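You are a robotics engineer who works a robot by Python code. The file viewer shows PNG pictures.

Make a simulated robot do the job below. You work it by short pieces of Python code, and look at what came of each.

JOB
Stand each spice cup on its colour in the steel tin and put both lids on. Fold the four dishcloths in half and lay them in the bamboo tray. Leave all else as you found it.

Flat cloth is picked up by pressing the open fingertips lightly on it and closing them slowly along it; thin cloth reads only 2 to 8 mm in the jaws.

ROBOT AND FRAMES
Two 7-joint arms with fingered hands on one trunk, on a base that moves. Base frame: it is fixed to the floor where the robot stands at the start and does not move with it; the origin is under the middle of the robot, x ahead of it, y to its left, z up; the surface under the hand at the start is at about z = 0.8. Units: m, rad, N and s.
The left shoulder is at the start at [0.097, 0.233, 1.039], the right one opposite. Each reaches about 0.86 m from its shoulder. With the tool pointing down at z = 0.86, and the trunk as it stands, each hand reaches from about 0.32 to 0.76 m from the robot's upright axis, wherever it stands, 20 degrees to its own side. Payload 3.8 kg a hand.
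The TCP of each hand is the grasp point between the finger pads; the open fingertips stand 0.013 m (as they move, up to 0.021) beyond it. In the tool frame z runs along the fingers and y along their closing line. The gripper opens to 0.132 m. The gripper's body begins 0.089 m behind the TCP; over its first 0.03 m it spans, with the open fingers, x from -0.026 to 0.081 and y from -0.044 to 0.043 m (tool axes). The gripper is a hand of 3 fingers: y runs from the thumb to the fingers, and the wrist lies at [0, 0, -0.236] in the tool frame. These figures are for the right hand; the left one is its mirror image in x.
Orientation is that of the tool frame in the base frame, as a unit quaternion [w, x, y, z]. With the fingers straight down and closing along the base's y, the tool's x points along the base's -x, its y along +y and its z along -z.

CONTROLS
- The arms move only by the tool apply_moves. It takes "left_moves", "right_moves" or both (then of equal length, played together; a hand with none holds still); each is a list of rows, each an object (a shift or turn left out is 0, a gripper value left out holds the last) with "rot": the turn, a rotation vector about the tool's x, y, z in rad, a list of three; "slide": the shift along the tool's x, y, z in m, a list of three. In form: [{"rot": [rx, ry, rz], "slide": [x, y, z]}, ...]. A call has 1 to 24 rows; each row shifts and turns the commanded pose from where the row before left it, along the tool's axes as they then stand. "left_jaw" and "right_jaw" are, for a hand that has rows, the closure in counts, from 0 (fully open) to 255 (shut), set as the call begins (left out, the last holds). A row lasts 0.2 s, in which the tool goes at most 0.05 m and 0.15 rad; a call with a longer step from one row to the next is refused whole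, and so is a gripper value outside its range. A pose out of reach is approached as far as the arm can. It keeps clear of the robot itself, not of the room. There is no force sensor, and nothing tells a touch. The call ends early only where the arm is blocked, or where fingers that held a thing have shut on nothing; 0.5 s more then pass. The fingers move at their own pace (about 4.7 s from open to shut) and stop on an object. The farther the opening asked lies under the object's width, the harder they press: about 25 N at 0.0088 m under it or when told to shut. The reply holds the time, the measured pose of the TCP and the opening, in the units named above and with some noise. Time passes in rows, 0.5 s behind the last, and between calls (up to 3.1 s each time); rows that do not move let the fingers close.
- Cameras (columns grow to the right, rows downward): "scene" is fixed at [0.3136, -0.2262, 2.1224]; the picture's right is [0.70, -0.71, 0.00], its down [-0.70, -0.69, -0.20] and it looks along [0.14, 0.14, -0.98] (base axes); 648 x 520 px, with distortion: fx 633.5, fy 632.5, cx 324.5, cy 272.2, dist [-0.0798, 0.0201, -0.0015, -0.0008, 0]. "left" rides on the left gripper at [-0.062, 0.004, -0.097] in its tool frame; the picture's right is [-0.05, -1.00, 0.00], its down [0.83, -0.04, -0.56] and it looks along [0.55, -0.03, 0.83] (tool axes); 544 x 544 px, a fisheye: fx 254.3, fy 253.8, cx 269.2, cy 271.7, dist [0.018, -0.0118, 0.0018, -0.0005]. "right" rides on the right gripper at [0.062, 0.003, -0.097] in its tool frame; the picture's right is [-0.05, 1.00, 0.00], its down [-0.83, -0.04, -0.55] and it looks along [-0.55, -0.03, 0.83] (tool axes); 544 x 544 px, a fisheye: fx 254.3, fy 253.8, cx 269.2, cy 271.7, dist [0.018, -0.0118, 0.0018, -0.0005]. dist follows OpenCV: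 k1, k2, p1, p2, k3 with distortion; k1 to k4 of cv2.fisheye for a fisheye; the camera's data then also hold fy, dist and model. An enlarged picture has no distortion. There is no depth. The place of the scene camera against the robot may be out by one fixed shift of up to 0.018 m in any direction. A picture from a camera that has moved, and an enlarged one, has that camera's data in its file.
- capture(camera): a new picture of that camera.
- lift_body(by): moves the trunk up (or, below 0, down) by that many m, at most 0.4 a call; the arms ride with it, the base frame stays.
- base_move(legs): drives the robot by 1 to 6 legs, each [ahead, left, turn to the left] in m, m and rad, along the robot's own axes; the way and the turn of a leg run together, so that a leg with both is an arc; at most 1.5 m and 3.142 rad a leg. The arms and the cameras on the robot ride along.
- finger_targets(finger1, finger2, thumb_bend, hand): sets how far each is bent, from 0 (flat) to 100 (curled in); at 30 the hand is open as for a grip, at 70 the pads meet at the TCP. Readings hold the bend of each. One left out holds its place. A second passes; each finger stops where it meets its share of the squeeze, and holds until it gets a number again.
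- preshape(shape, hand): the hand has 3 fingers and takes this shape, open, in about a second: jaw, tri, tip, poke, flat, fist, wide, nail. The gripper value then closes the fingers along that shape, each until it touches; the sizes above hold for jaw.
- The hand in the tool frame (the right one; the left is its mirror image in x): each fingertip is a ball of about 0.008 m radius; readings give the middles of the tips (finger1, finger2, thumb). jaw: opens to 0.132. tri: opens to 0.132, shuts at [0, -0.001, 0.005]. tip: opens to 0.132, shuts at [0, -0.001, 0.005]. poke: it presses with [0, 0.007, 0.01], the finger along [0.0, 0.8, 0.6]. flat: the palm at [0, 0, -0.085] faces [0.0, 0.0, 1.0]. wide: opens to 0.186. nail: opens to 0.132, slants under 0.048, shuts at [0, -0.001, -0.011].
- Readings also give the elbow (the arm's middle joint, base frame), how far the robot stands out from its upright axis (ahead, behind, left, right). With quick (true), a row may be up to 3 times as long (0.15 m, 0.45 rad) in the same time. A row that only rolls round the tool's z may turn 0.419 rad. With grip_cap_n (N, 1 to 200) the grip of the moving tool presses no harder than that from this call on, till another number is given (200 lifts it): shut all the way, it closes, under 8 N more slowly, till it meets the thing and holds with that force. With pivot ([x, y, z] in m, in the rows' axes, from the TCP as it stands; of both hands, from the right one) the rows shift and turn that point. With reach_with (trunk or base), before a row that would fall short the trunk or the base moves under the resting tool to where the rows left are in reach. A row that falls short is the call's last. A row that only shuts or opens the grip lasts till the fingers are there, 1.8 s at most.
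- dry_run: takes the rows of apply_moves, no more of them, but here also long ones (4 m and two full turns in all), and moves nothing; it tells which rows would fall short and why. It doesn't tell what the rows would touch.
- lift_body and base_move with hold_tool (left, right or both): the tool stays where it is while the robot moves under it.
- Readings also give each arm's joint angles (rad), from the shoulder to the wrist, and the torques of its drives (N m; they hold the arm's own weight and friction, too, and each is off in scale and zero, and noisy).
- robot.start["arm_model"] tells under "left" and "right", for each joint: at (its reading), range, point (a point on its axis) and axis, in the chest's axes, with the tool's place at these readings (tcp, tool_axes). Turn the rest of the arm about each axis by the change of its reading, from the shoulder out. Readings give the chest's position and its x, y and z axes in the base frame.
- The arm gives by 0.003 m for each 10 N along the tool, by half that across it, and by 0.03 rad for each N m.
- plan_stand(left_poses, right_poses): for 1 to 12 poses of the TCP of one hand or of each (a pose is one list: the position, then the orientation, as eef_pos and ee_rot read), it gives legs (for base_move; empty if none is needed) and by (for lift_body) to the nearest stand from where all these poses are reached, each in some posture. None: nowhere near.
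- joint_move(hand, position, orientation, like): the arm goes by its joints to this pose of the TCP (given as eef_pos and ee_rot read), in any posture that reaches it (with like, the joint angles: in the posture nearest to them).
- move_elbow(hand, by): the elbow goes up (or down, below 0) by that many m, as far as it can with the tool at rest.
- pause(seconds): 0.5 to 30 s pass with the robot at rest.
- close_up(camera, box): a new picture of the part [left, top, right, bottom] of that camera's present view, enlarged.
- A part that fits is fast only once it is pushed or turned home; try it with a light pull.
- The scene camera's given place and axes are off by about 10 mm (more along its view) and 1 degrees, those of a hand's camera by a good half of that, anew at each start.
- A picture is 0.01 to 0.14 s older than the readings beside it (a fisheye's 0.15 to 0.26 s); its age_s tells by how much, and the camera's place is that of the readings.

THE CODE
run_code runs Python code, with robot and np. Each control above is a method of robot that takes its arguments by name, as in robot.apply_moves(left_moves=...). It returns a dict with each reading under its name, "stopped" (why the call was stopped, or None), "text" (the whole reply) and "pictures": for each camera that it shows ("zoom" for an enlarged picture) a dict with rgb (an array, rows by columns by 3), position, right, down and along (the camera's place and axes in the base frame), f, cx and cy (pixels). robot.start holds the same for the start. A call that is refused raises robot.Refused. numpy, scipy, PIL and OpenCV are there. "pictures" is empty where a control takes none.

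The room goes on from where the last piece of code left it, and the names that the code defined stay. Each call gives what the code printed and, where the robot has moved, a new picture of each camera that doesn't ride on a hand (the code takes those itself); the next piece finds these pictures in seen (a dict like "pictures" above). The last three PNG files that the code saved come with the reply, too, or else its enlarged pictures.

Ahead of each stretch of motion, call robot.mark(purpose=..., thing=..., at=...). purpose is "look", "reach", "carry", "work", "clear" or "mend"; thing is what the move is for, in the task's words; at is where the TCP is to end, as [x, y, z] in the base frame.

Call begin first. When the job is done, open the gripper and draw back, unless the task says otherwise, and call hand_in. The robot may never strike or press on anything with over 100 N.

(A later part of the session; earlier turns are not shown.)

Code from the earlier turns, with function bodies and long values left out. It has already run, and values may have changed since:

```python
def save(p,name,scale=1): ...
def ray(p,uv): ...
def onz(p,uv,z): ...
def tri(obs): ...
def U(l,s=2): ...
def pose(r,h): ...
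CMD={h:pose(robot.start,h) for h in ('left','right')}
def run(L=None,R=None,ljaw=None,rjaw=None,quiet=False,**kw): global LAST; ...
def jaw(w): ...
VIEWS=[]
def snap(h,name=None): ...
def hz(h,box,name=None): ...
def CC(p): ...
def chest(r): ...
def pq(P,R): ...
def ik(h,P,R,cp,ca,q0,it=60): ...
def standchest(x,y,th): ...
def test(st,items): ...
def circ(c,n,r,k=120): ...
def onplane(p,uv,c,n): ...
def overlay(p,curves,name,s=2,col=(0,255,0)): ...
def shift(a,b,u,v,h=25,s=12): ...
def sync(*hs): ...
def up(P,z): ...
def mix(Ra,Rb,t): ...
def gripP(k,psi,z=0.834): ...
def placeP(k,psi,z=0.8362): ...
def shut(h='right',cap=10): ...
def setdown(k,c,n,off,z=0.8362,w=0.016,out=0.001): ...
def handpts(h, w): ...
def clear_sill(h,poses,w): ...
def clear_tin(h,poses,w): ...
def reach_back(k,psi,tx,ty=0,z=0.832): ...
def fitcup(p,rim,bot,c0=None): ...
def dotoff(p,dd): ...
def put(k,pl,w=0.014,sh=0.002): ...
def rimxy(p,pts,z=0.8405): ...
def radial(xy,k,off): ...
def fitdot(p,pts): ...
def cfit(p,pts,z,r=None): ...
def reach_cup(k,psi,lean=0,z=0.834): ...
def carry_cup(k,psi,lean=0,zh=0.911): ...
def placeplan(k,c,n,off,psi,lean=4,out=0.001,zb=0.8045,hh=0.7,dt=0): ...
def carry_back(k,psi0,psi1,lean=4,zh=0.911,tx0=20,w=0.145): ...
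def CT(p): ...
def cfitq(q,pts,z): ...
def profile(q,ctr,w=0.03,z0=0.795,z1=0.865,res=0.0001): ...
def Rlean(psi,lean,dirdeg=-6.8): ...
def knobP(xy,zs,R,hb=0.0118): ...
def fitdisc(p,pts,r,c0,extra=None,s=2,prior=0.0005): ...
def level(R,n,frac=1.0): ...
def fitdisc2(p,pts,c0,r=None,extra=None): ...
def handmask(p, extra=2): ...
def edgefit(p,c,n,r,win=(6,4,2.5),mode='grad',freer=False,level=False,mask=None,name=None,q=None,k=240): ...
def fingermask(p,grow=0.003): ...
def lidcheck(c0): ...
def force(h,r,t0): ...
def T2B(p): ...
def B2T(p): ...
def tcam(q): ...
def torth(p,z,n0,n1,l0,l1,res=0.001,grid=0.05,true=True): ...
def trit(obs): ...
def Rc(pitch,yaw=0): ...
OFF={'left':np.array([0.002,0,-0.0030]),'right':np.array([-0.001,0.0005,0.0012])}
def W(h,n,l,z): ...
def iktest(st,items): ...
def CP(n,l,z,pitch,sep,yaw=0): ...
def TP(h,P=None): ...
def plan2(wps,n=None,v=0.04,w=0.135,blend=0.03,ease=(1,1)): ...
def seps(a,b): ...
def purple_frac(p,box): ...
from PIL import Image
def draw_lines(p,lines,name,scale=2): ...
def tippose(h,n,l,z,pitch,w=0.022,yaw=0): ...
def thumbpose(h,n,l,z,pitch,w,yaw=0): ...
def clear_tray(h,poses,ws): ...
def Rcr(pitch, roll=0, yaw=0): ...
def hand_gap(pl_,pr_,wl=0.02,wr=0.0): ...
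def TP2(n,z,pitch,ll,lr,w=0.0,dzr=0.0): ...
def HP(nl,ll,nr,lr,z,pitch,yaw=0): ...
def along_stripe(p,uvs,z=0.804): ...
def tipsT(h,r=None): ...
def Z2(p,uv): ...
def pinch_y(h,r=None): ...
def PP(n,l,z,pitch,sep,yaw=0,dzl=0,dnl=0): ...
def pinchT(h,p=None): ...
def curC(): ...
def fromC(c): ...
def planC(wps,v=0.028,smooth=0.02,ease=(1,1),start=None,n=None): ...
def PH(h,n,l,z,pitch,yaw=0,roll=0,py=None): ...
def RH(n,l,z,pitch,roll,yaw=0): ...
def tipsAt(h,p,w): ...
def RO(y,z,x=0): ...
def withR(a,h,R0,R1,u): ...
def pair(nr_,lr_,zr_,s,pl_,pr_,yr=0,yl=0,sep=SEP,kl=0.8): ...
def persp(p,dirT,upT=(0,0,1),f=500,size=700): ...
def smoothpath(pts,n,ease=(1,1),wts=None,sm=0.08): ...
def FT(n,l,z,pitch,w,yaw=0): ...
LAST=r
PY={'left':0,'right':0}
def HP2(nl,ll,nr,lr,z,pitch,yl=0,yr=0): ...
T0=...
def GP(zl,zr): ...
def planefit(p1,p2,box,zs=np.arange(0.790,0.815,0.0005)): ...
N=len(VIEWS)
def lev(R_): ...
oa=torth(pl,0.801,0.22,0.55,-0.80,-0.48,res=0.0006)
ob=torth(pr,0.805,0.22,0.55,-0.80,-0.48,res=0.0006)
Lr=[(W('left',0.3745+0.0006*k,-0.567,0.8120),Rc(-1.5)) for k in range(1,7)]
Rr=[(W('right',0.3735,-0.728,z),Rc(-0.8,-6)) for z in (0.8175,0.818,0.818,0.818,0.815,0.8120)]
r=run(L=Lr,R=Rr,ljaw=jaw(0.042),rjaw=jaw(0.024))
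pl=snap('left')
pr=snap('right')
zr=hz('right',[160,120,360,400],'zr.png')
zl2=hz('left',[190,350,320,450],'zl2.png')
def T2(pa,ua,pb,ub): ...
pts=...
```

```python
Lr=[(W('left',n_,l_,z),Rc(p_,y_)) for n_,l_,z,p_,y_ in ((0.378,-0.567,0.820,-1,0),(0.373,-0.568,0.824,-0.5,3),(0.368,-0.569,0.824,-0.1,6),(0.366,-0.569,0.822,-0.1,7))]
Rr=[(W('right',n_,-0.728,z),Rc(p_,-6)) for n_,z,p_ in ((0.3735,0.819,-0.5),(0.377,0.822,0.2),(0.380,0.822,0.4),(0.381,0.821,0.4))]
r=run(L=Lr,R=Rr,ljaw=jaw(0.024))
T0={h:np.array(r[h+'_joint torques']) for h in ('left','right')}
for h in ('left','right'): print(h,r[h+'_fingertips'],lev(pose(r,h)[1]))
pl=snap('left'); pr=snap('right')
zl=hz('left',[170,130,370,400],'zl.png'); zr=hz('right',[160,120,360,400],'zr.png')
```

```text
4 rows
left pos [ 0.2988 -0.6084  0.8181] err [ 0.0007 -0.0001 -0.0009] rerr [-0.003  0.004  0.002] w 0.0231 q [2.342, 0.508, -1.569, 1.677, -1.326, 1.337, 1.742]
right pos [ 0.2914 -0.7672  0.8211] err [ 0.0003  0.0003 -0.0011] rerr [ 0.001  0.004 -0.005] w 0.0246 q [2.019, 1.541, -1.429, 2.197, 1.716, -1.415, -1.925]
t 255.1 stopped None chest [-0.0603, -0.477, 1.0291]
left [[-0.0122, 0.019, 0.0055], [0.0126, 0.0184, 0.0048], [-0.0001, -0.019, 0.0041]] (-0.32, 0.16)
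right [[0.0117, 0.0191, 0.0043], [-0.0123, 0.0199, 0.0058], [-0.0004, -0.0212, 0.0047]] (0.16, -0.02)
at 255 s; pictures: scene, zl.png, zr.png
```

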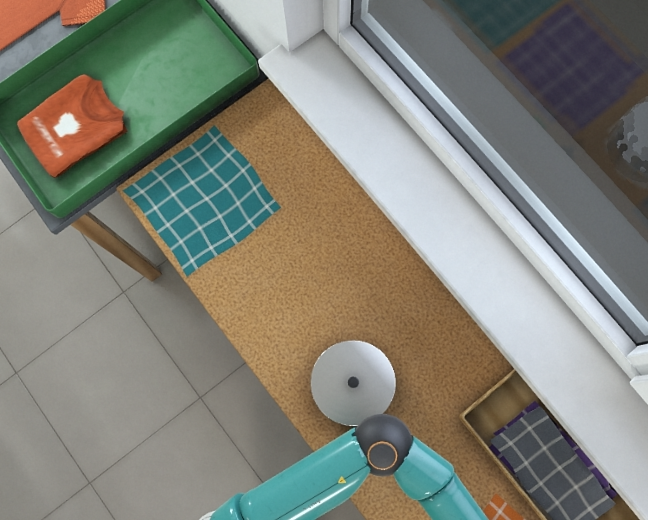

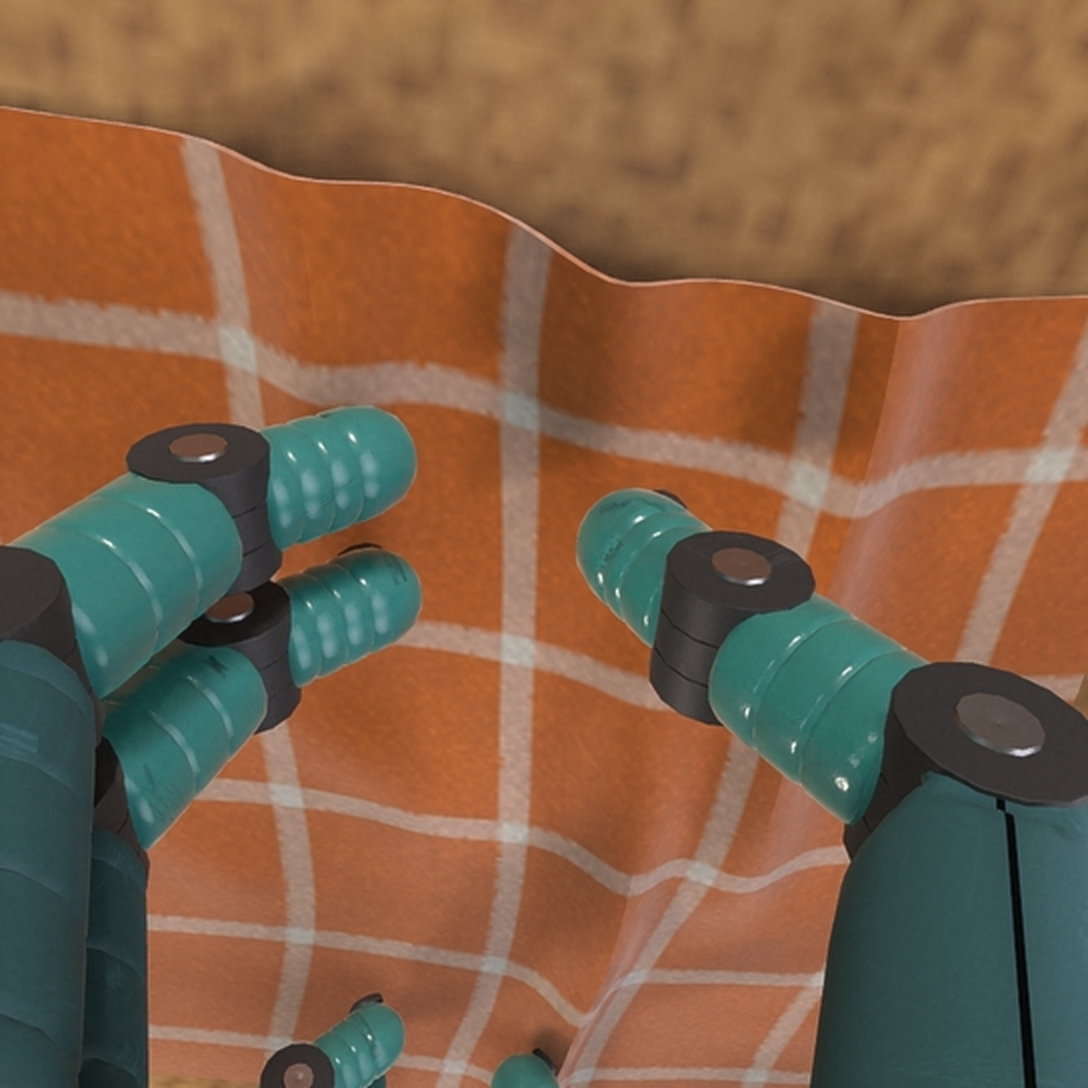

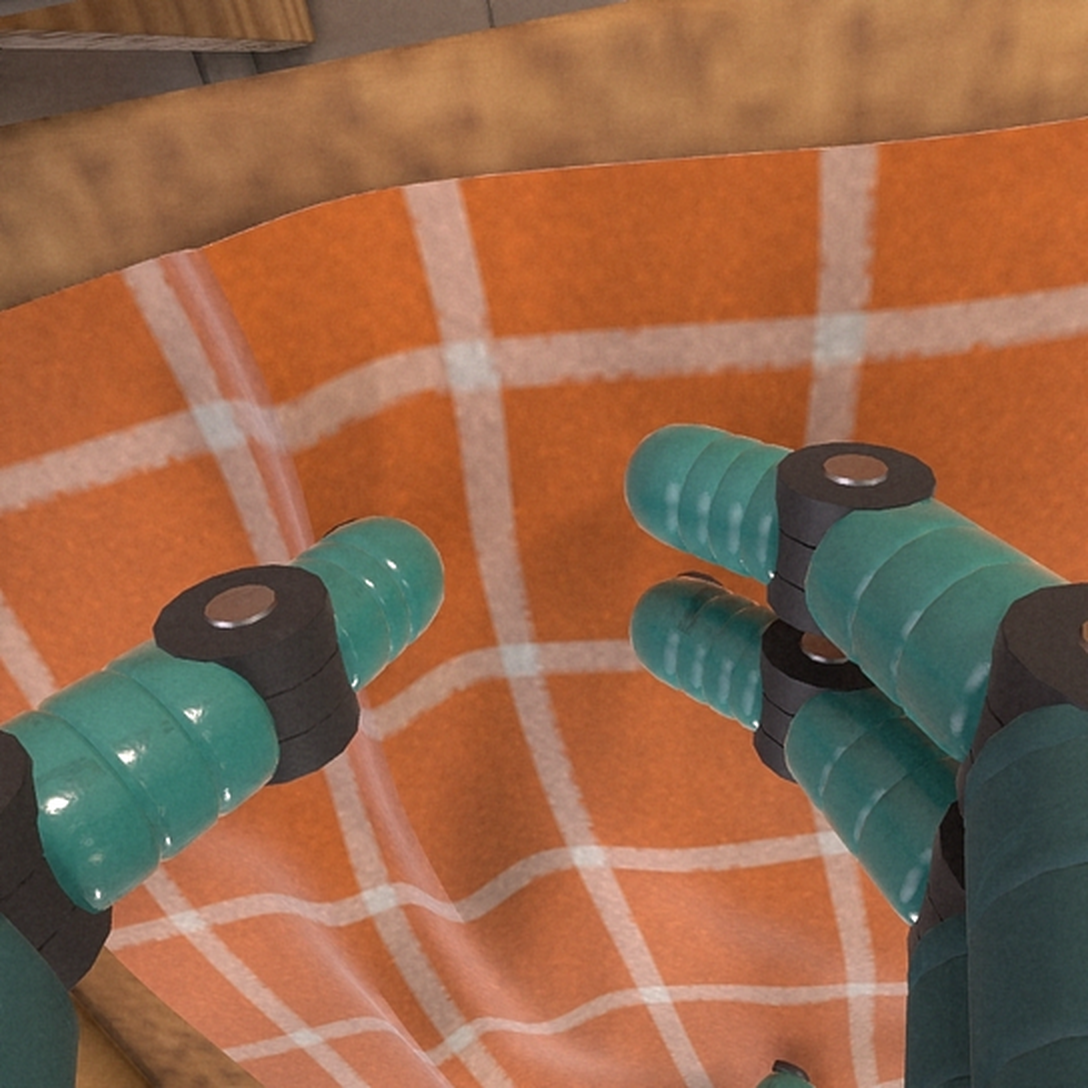

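```python
import inspect
robot.mark(purpose="reach",thing="orange dishcloth",at=list(map(float,W('left',0.366,-0.569,0.8118))))
a=[(W('left',0.366,-0.569,z),Rc(-0.1,7)) for z in (0.8165,0.8130,0.8116)]
b=[(W('right',0.381,-0.728,z),Rc(0.4,-6)) for z in (0.8165,0.8136,0.8126)]
r=run(L=a,R=b)
for h in ('left','right'): print(h,force(h,r,T0[h]),tipsT(h).round(4).tolist())
pl=hz('left',[170,130,370,400],'a.png'); pr=hz('right',[170,130,370,400],'b.png')
```

```text
3 rows
left pos [ 0.2983 -0.6083  0.8109] err [0.0002 0.     0.0023] rerr [-0.003  0.004  0.002] w 0.0235 q [2.33, 0.503, -1.578, 1.677, -1.339, 1.325, 1.742]
right pos [ 0.2914 -0.7675  0.8155] err [ 0.0003 -0.      0.0017] rerr [-0.002  0.002 -0.003] w 0.0258 q [2.005, 1.538, -1.433, 2.197, 1.698, -1.403, -1.922]
t 256.1 stopped None chest [-0.0614, -0.4767, 1.029]
left [-0.8 -0.9 -4.3] [[0.3478, -0.559, 0.8055], [0.3495, -0.5833, 0.8055], [0.3893, -0.5662, 0.8065]]
right [ 3.5  2.2 -7.7] [[0.36, -0.7372, 0.8111], [0.3613, -0.7137, 0.8112], [0.4014, -0.7295, 0.8109]]
at 256 s; pictures: scene, a.png, b.png
```

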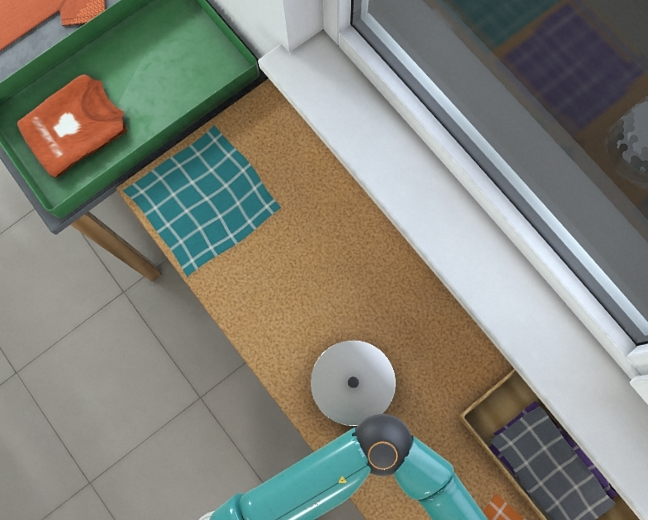

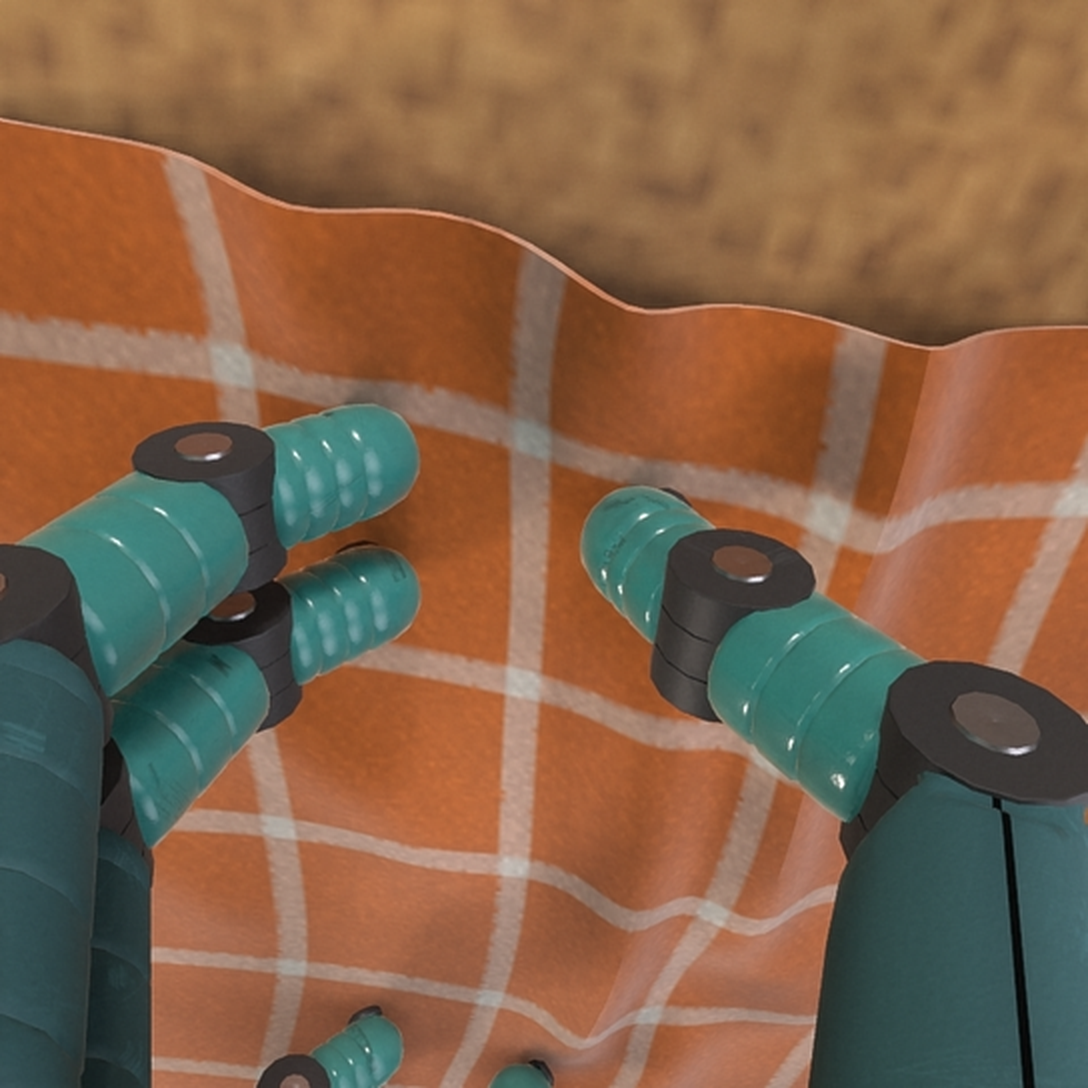

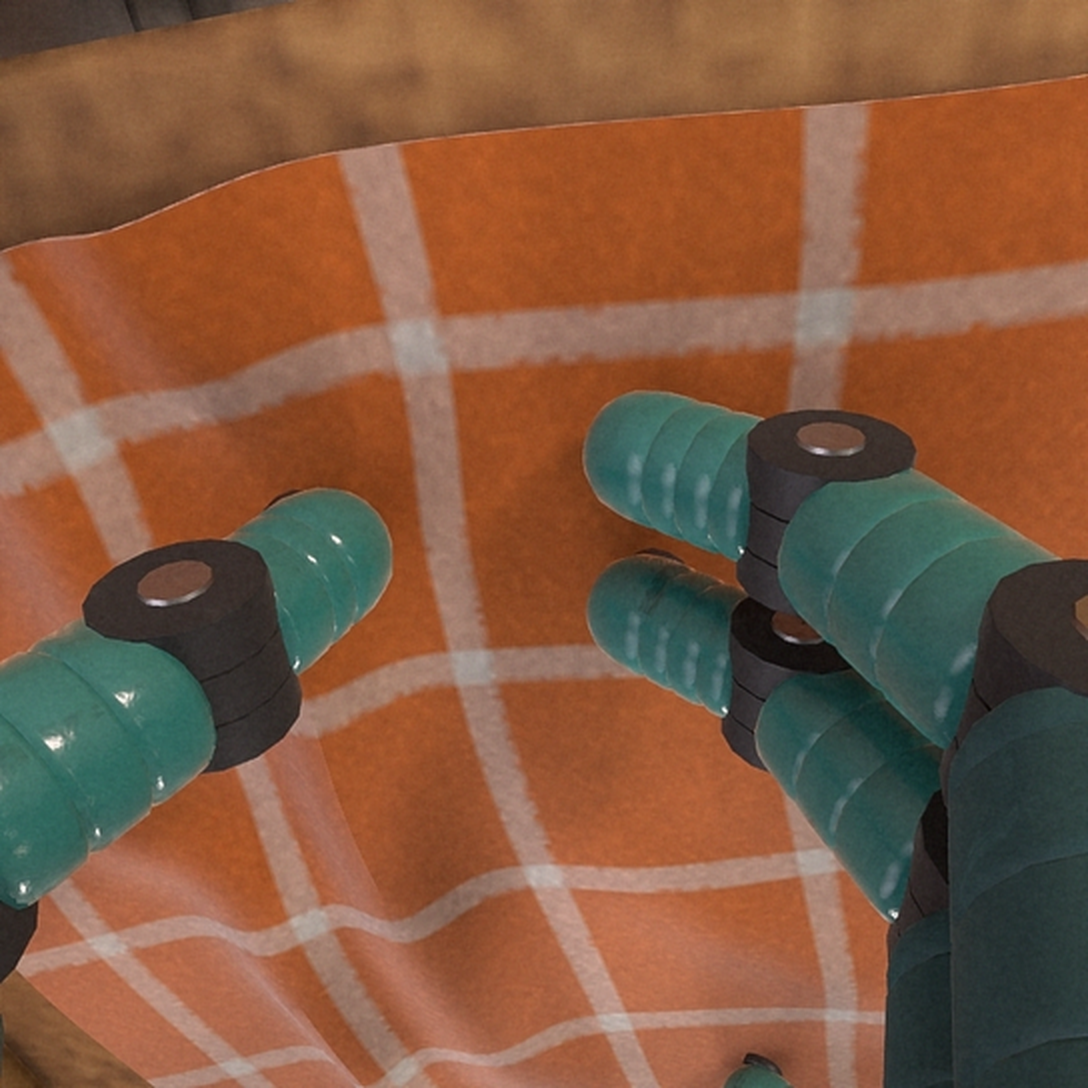

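```python
robot.mark(purpose="work",thing="orange dishcloth (pinch its midline)",at=list(map(float,W('left',0.366,-0.569,0.8104))))
a=[(W('left',0.366,-0.569,z),Rc(-0.1,7)) for z in np.linspace(0.8116,0.8104,6)[1:]]
b=[(W('right',0.381,-0.728,z),Rc(0.4,-6)) for z in np.linspace(0.8126,0.8118,6)[1:]]
a+=[a[-1]]*2; b+=[b[-1]]*2
r=run(L=a,R=b,ljaw=255,rjaw=255,grip_cap_n=25)
for h in ('left','right'): print(h,force(h,r,T0[h]),r[h+'_bend'],r[h+'_fingertips'])
pl=hz('left',[170,130,370,400],'a.png'); pr=hz('right',[170,130,370,400],'b.png')
```

```text
7 rows
left pos [ 0.2977 -0.6088  0.8092] err [-0.0004 -0.0005  0.0018] rerr [-0.006  0.004 -0.002] w 0.0 q [2.327, 0.503, -1.578, 1.677, -1.34, 1.321, 1.742]
right pos [ 0.2912 -0.7659  0.8142] err [0.0001 0.0016 0.0012] rerr [-0.002  0.002 -0.003] w 0.0069 q [2.004, 1.534, -1.433, 2.203, 1.693, -1.401, -1.915]
t 259.0 stopped None chest [-0.0613, -0.4765, 1.029]
left [ 0.9  0.7 -2.6] [71.0, 72.0, 71.0] [[-0.0119, 0.0065, 0.0018], [0.0122, 0.0031, 0.0029], [0.0001, 0.002, 0.0013]]
right [ 1.5 -2.9 -5.7] [70.0, 69.0, 76.0] [[0.0118, 0.0084, 0.0024], [-0.0124, 0.011, 0.0036], [-0.0004, 0.0002, -0.0003]]
at 259 s; pictures: scene, a.png, b.png
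```

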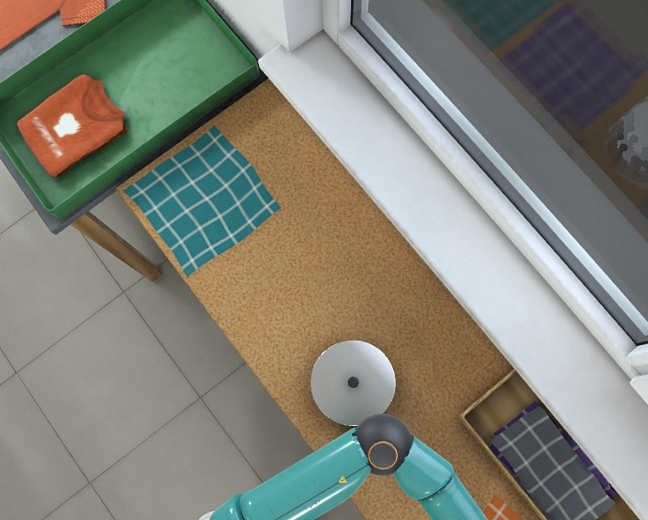

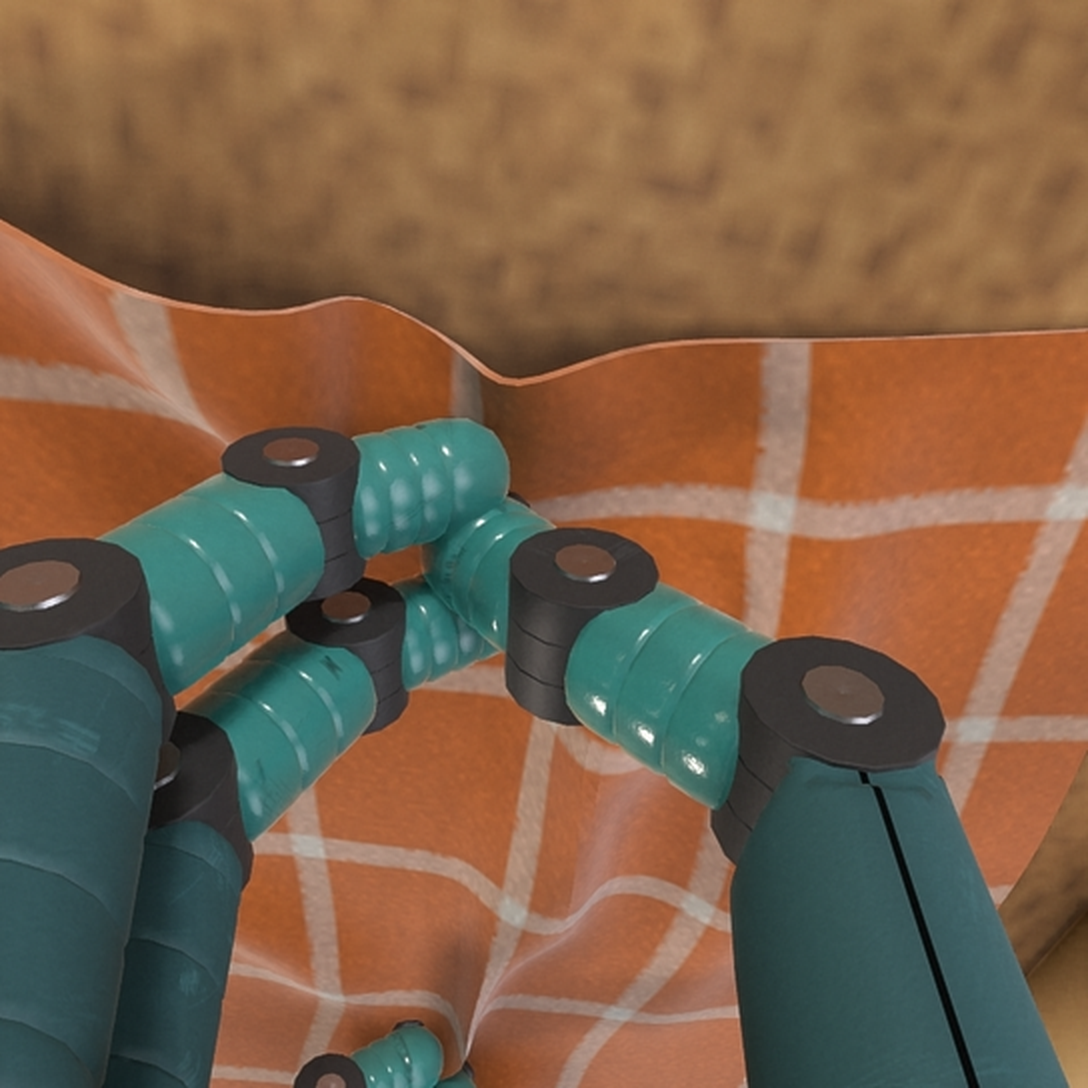

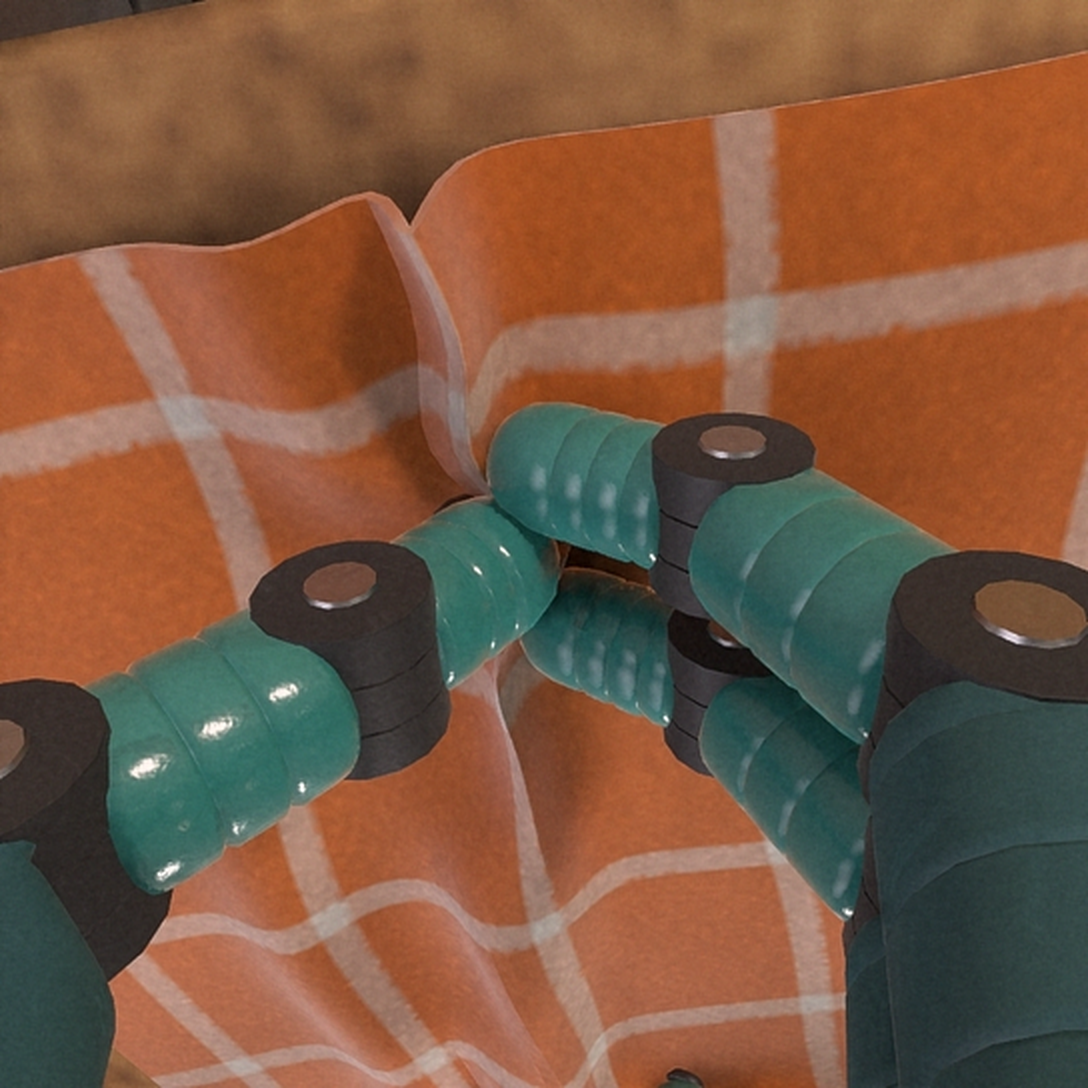

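```python
PY['right']=pinch_y('right'); print(PY)
robot.mark(purpose="mend",thing="orange dishcloth (left hand missed; raise the ridge for it)",at=list(map(float,W('left',0.366,-0.569,0.828))))
a=[(W('left',0.366,-0.569,z),Rc(-0.1,7)) for z in (0.815,0.821,0.826,0.829,0.830,0.830,0.830)]
b=[(W('right',0.381,-0.728,z),Rc(0.4,-6)) for z in (0.8125,0.816,0.822,0.828,0.834,0.839,0.841)]
r=run(L=a,R=b,ljaw=jaw(0.042))
for h in ('left','right'): print(h,force(h,r,T0[h]),r[h+'_bend'],r[h+'_fingertips'])
pl=hz('left',[150,130,390,450],'a.png'); pr=hz('right',[150,130,390,480],'b.png')
```

```text
{'left': 0, 'right': np.float64(0.00495)}
7 rows
left pos [ 0.2987 -0.6084  0.8265] err [ 0.0006 -0.0001 -0.0005] rerr [-0.001  0.002  0.002] w 0.0414 q [2.351, 0.513, -1.557, 1.676, -1.314, 1.351, 1.737]
right pos [ 0.2918 -0.7668  0.8412] err [ 0.0007  0.0007 -0.001 ] rerr [-0.005 -0.001 -0.003] w 0.0057 q [2.047, 1.55, -1.393, 2.196, 1.752, -1.461, -1.925]
t 260.8 stopped None chest [-0.0604, -0.4771, 1.0292]
left [-0.2 -0.7 -0.1] [57.0, 58.0, 57.0] [[-0.0117, 0.0294, 0.005], [0.0124, 0.0287, 0.0049], [0.0008, -0.0299, 0.0041]]
right [ 1.2  2.1 -0.1] [71.0, 70.0, 76.0] [[0.0122, 0.008, 0.0032], [-0.0119, 0.0102, 0.0019], [-0.0004, 0.0002, -0.0003]]
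at 261 s; pictures: scene, a.png, b.png
```

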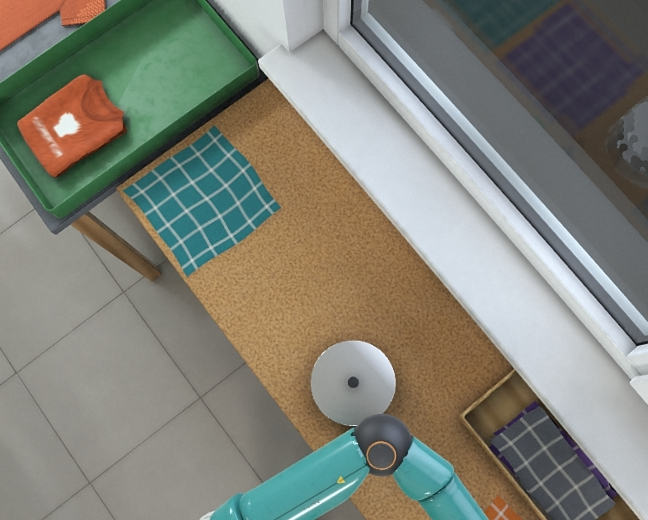

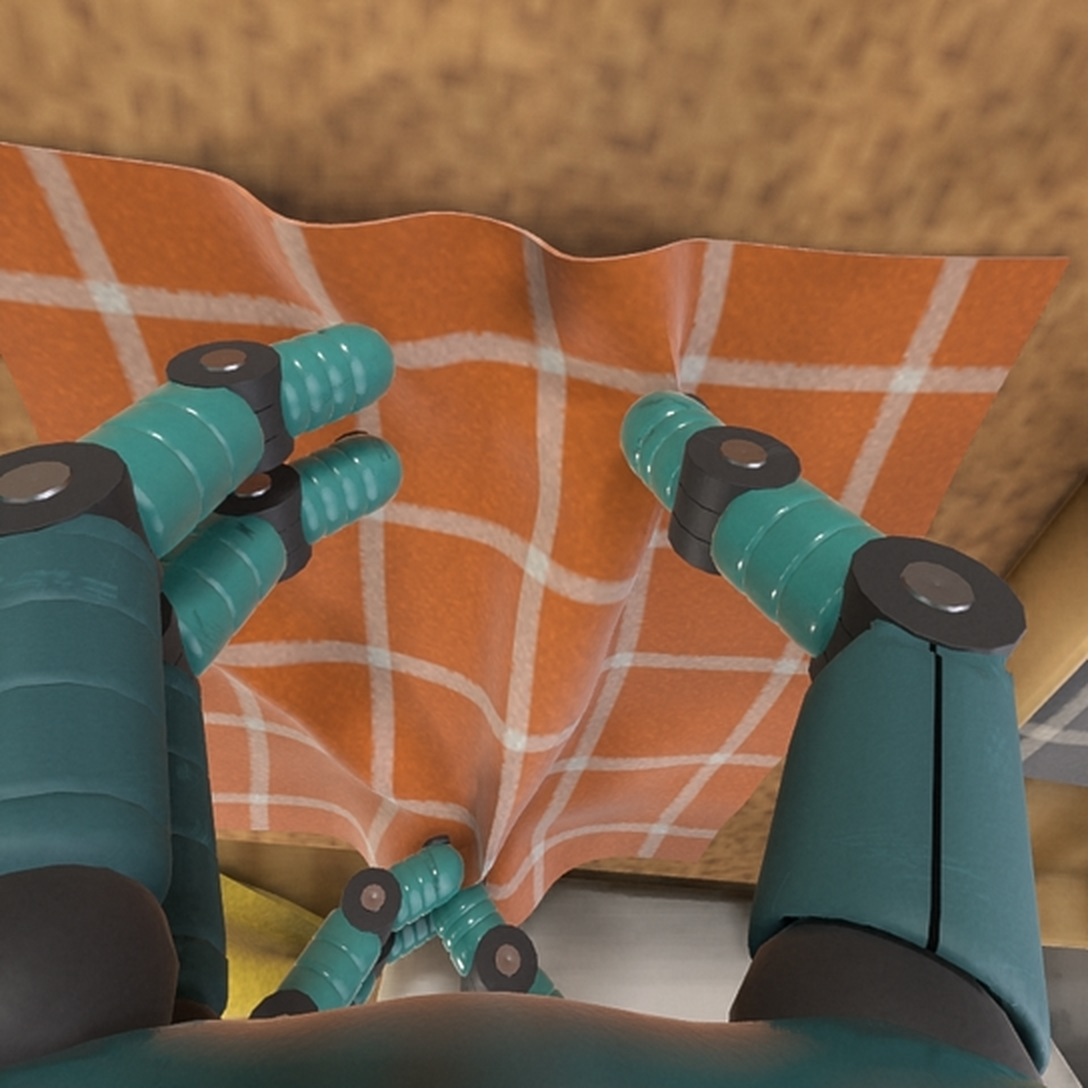

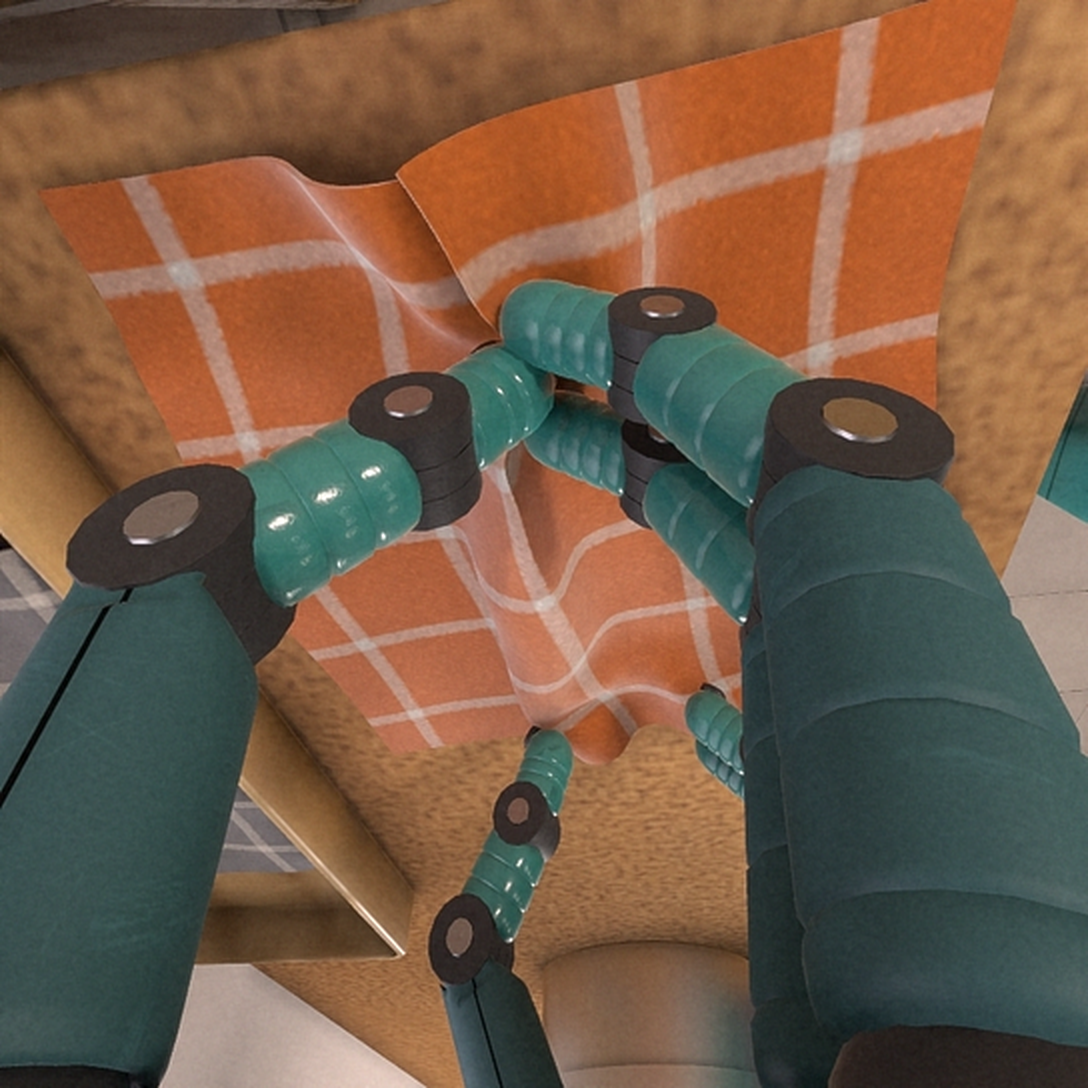

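```python
pl=hz('left',[210,160,340,290],'a.png'); pr=hz('right',[230,320,330,420],'b.png')
print(pl['rgb'].shape)
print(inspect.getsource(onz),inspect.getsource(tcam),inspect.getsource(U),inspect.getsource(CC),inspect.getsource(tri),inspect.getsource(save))
```

```text
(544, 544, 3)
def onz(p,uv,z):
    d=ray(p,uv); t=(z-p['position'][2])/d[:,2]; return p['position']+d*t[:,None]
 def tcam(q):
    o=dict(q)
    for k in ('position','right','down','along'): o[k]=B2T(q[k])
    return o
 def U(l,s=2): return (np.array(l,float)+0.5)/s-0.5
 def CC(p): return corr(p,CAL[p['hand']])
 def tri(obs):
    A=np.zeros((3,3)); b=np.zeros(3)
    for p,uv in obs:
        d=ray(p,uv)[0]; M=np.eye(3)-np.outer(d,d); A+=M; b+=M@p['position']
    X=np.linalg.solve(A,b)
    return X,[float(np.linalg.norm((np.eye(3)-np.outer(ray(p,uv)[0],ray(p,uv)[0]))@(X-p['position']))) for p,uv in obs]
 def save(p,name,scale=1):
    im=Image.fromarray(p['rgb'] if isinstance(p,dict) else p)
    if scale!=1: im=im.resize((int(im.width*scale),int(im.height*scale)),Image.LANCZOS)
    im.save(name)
at 261 s; pictures: a.png, b.png
```

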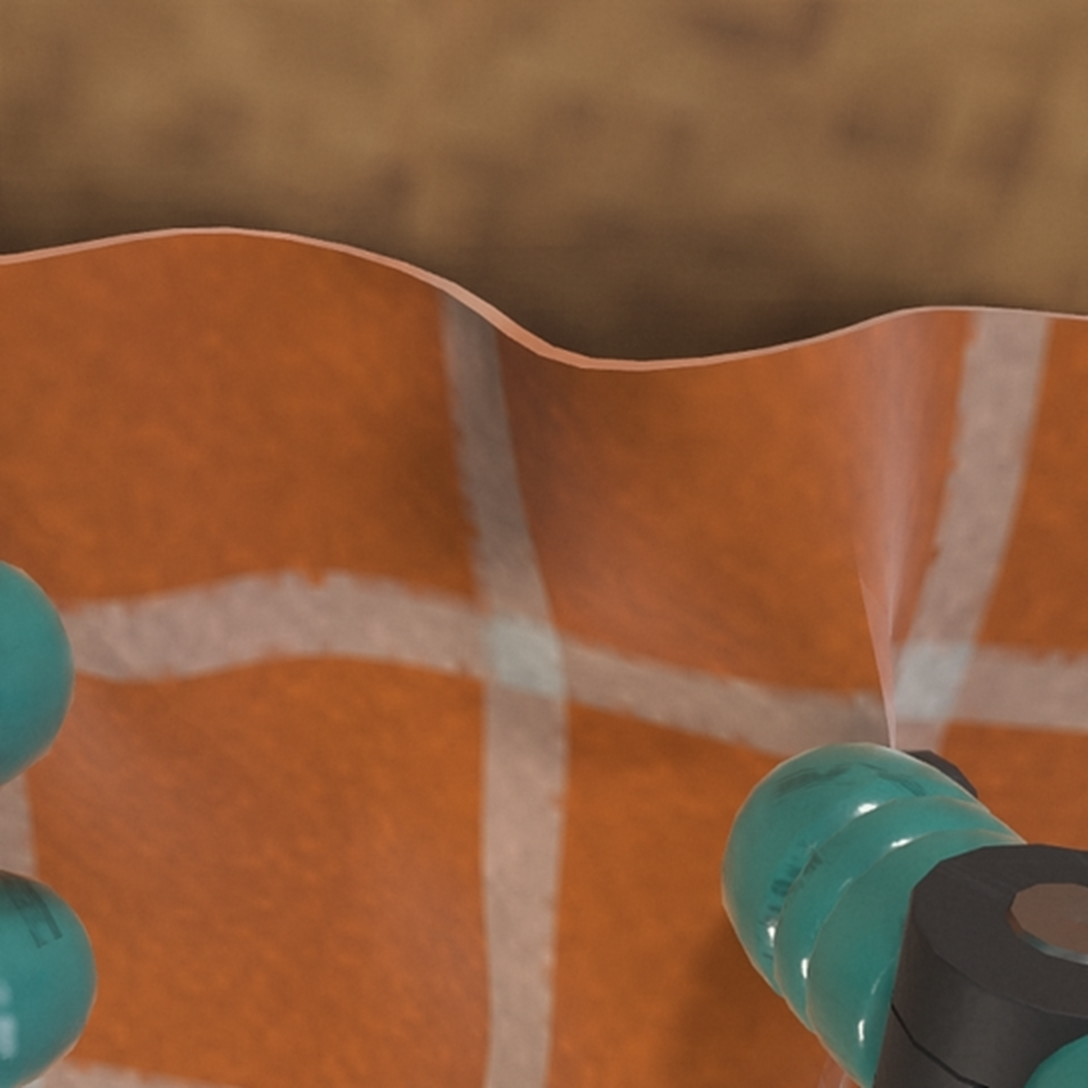

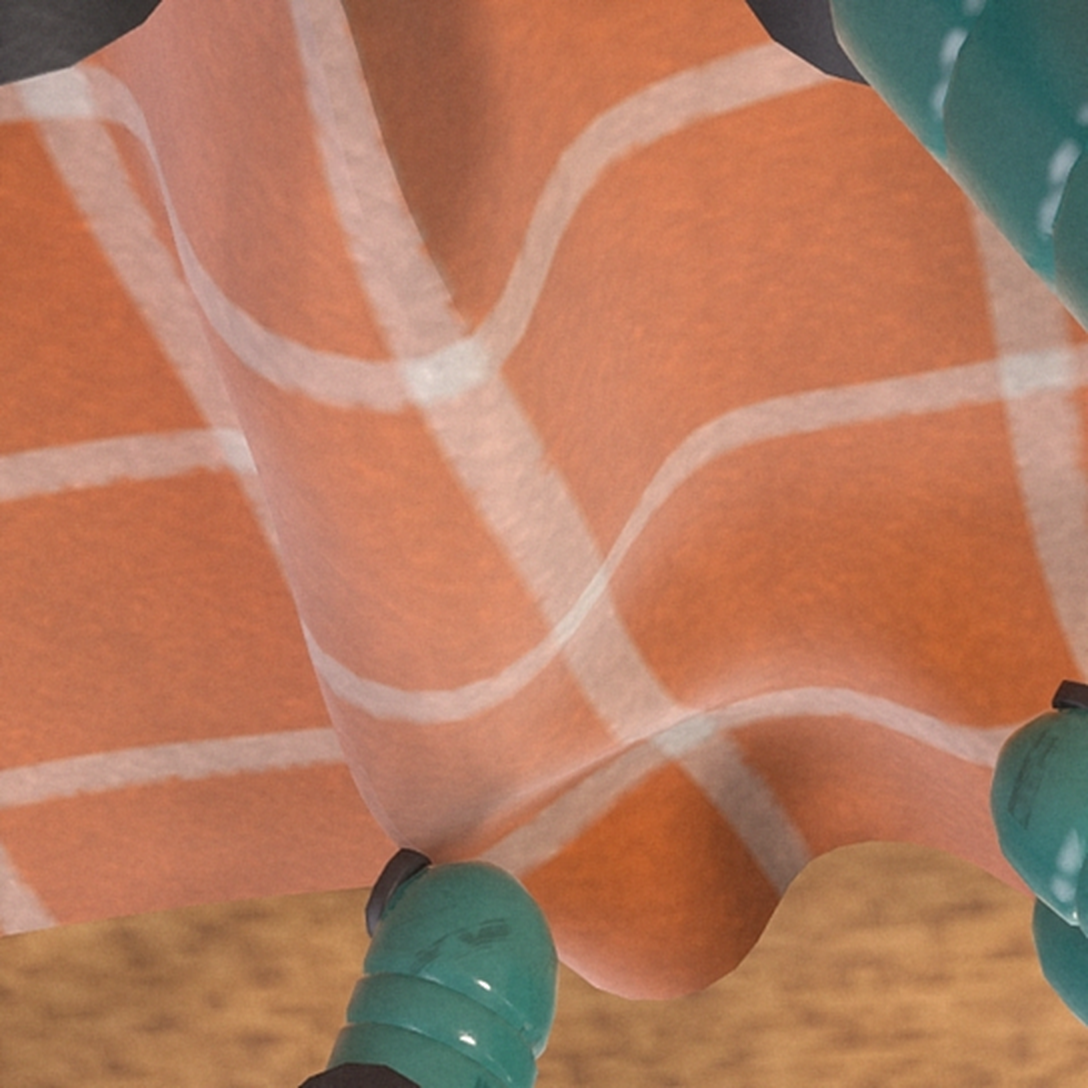

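```python
q=tcam(CC(pl))
for z in (0.804,0.807,0.810):
    print(z,onz(q,U([[525,655],[522,850],[520,1050]]),z).round(4).tolist())
print('far stripe',onz(q,U([[935,680],[1010,330]]),0.804).round(4).tolist())
print(tipsT('left').round(4).tolist(),B2T(pose(LAST,'left')[0]).round(4),TP('left').round(4),OFF)
X,e=tri([(tcam(CC(pl)),U([[525,655]])),(tcam(CC(pr)),U([[685,735]]))]); print(X.round(4),np.round(e,4))
```

```text
0.804 [[0.376, -0.5614, 0.804], [0.379, -0.5776, 0.804], [0.3826, -0.5965, 0.804]]
0.807 [[0.3756, -0.56, 0.807], [0.3786, -0.5758, 0.807], [0.3821, -0.5943, 0.807]]
0.81 [[0.3753, -0.5586, 0.81], [0.3782, -0.5741, 0.81], [0.3816, -0.5921, 0.81]]
far stripe [[0.4059, -0.5579, 0.804], [0.4029, -0.5325, 0.804]]
[[0.338, -0.5608, 0.8216], [0.3417, -0.5846, 0.8217], [0.3984, -0.5658, 0.8223]] [ 0.3686 -0.5688  0.8265] [ 0.366 -0.569  0.83 ] {'left': array([ 0.002,  0.   , -0.003]), 'right': array([-0.001 ,  0.0005,  0.0012])}
[ 0.3756 -0.5585  0.8102] [0.0003 0.0003]
at 261 s; pictures: none, as the robot has not moved
```

```python
robot.mark(purpose="reach",thing="orange dishcloth",at=list(map(float,W('left',0.368,-0.569,0.8106))))
zs=(0.830,0.829,0.826,0.821,0.816,0.8125,0.8106)
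a=[(W('left',0.366+0.002*u,-0.569,z),Rc(-0.1+1.1*u,7+2*u)) for z,u in zip(zs,(0.3,0.6,0.85,1,1,1,1))]
r=run(L=a,ljaw=jaw(0.024))
for h in ('left',): print(h,force(h,r,T0[h]),tipsT(h).round(4).tolist())
pl=hz('left',[170,130,370,400],'a.png'); pr=hz('right',[220,320,340,440],'b.png')
```

```text
7 rows
left pos [ 0.3003 -0.6092  0.8105] err [ 0.0003 -0.0006  0.0029] rerr [ 0.001  0.002 -0.004] w 0.0241 q [2.337, 0.497, -1.583, 1.681, -1.354, 1.325, 1.785]
t 262.7 stopped None chest [-0.0608, -0.4769, 1.0293]
left [ 0.6 -2.4 -7.3] [[0.3497, -0.5608, 0.8052], [0.3539, -0.5836, 0.8049], [0.3918, -0.5663, 0.8069]]
at 263 s; pictures: scene, a.png, b.png
```

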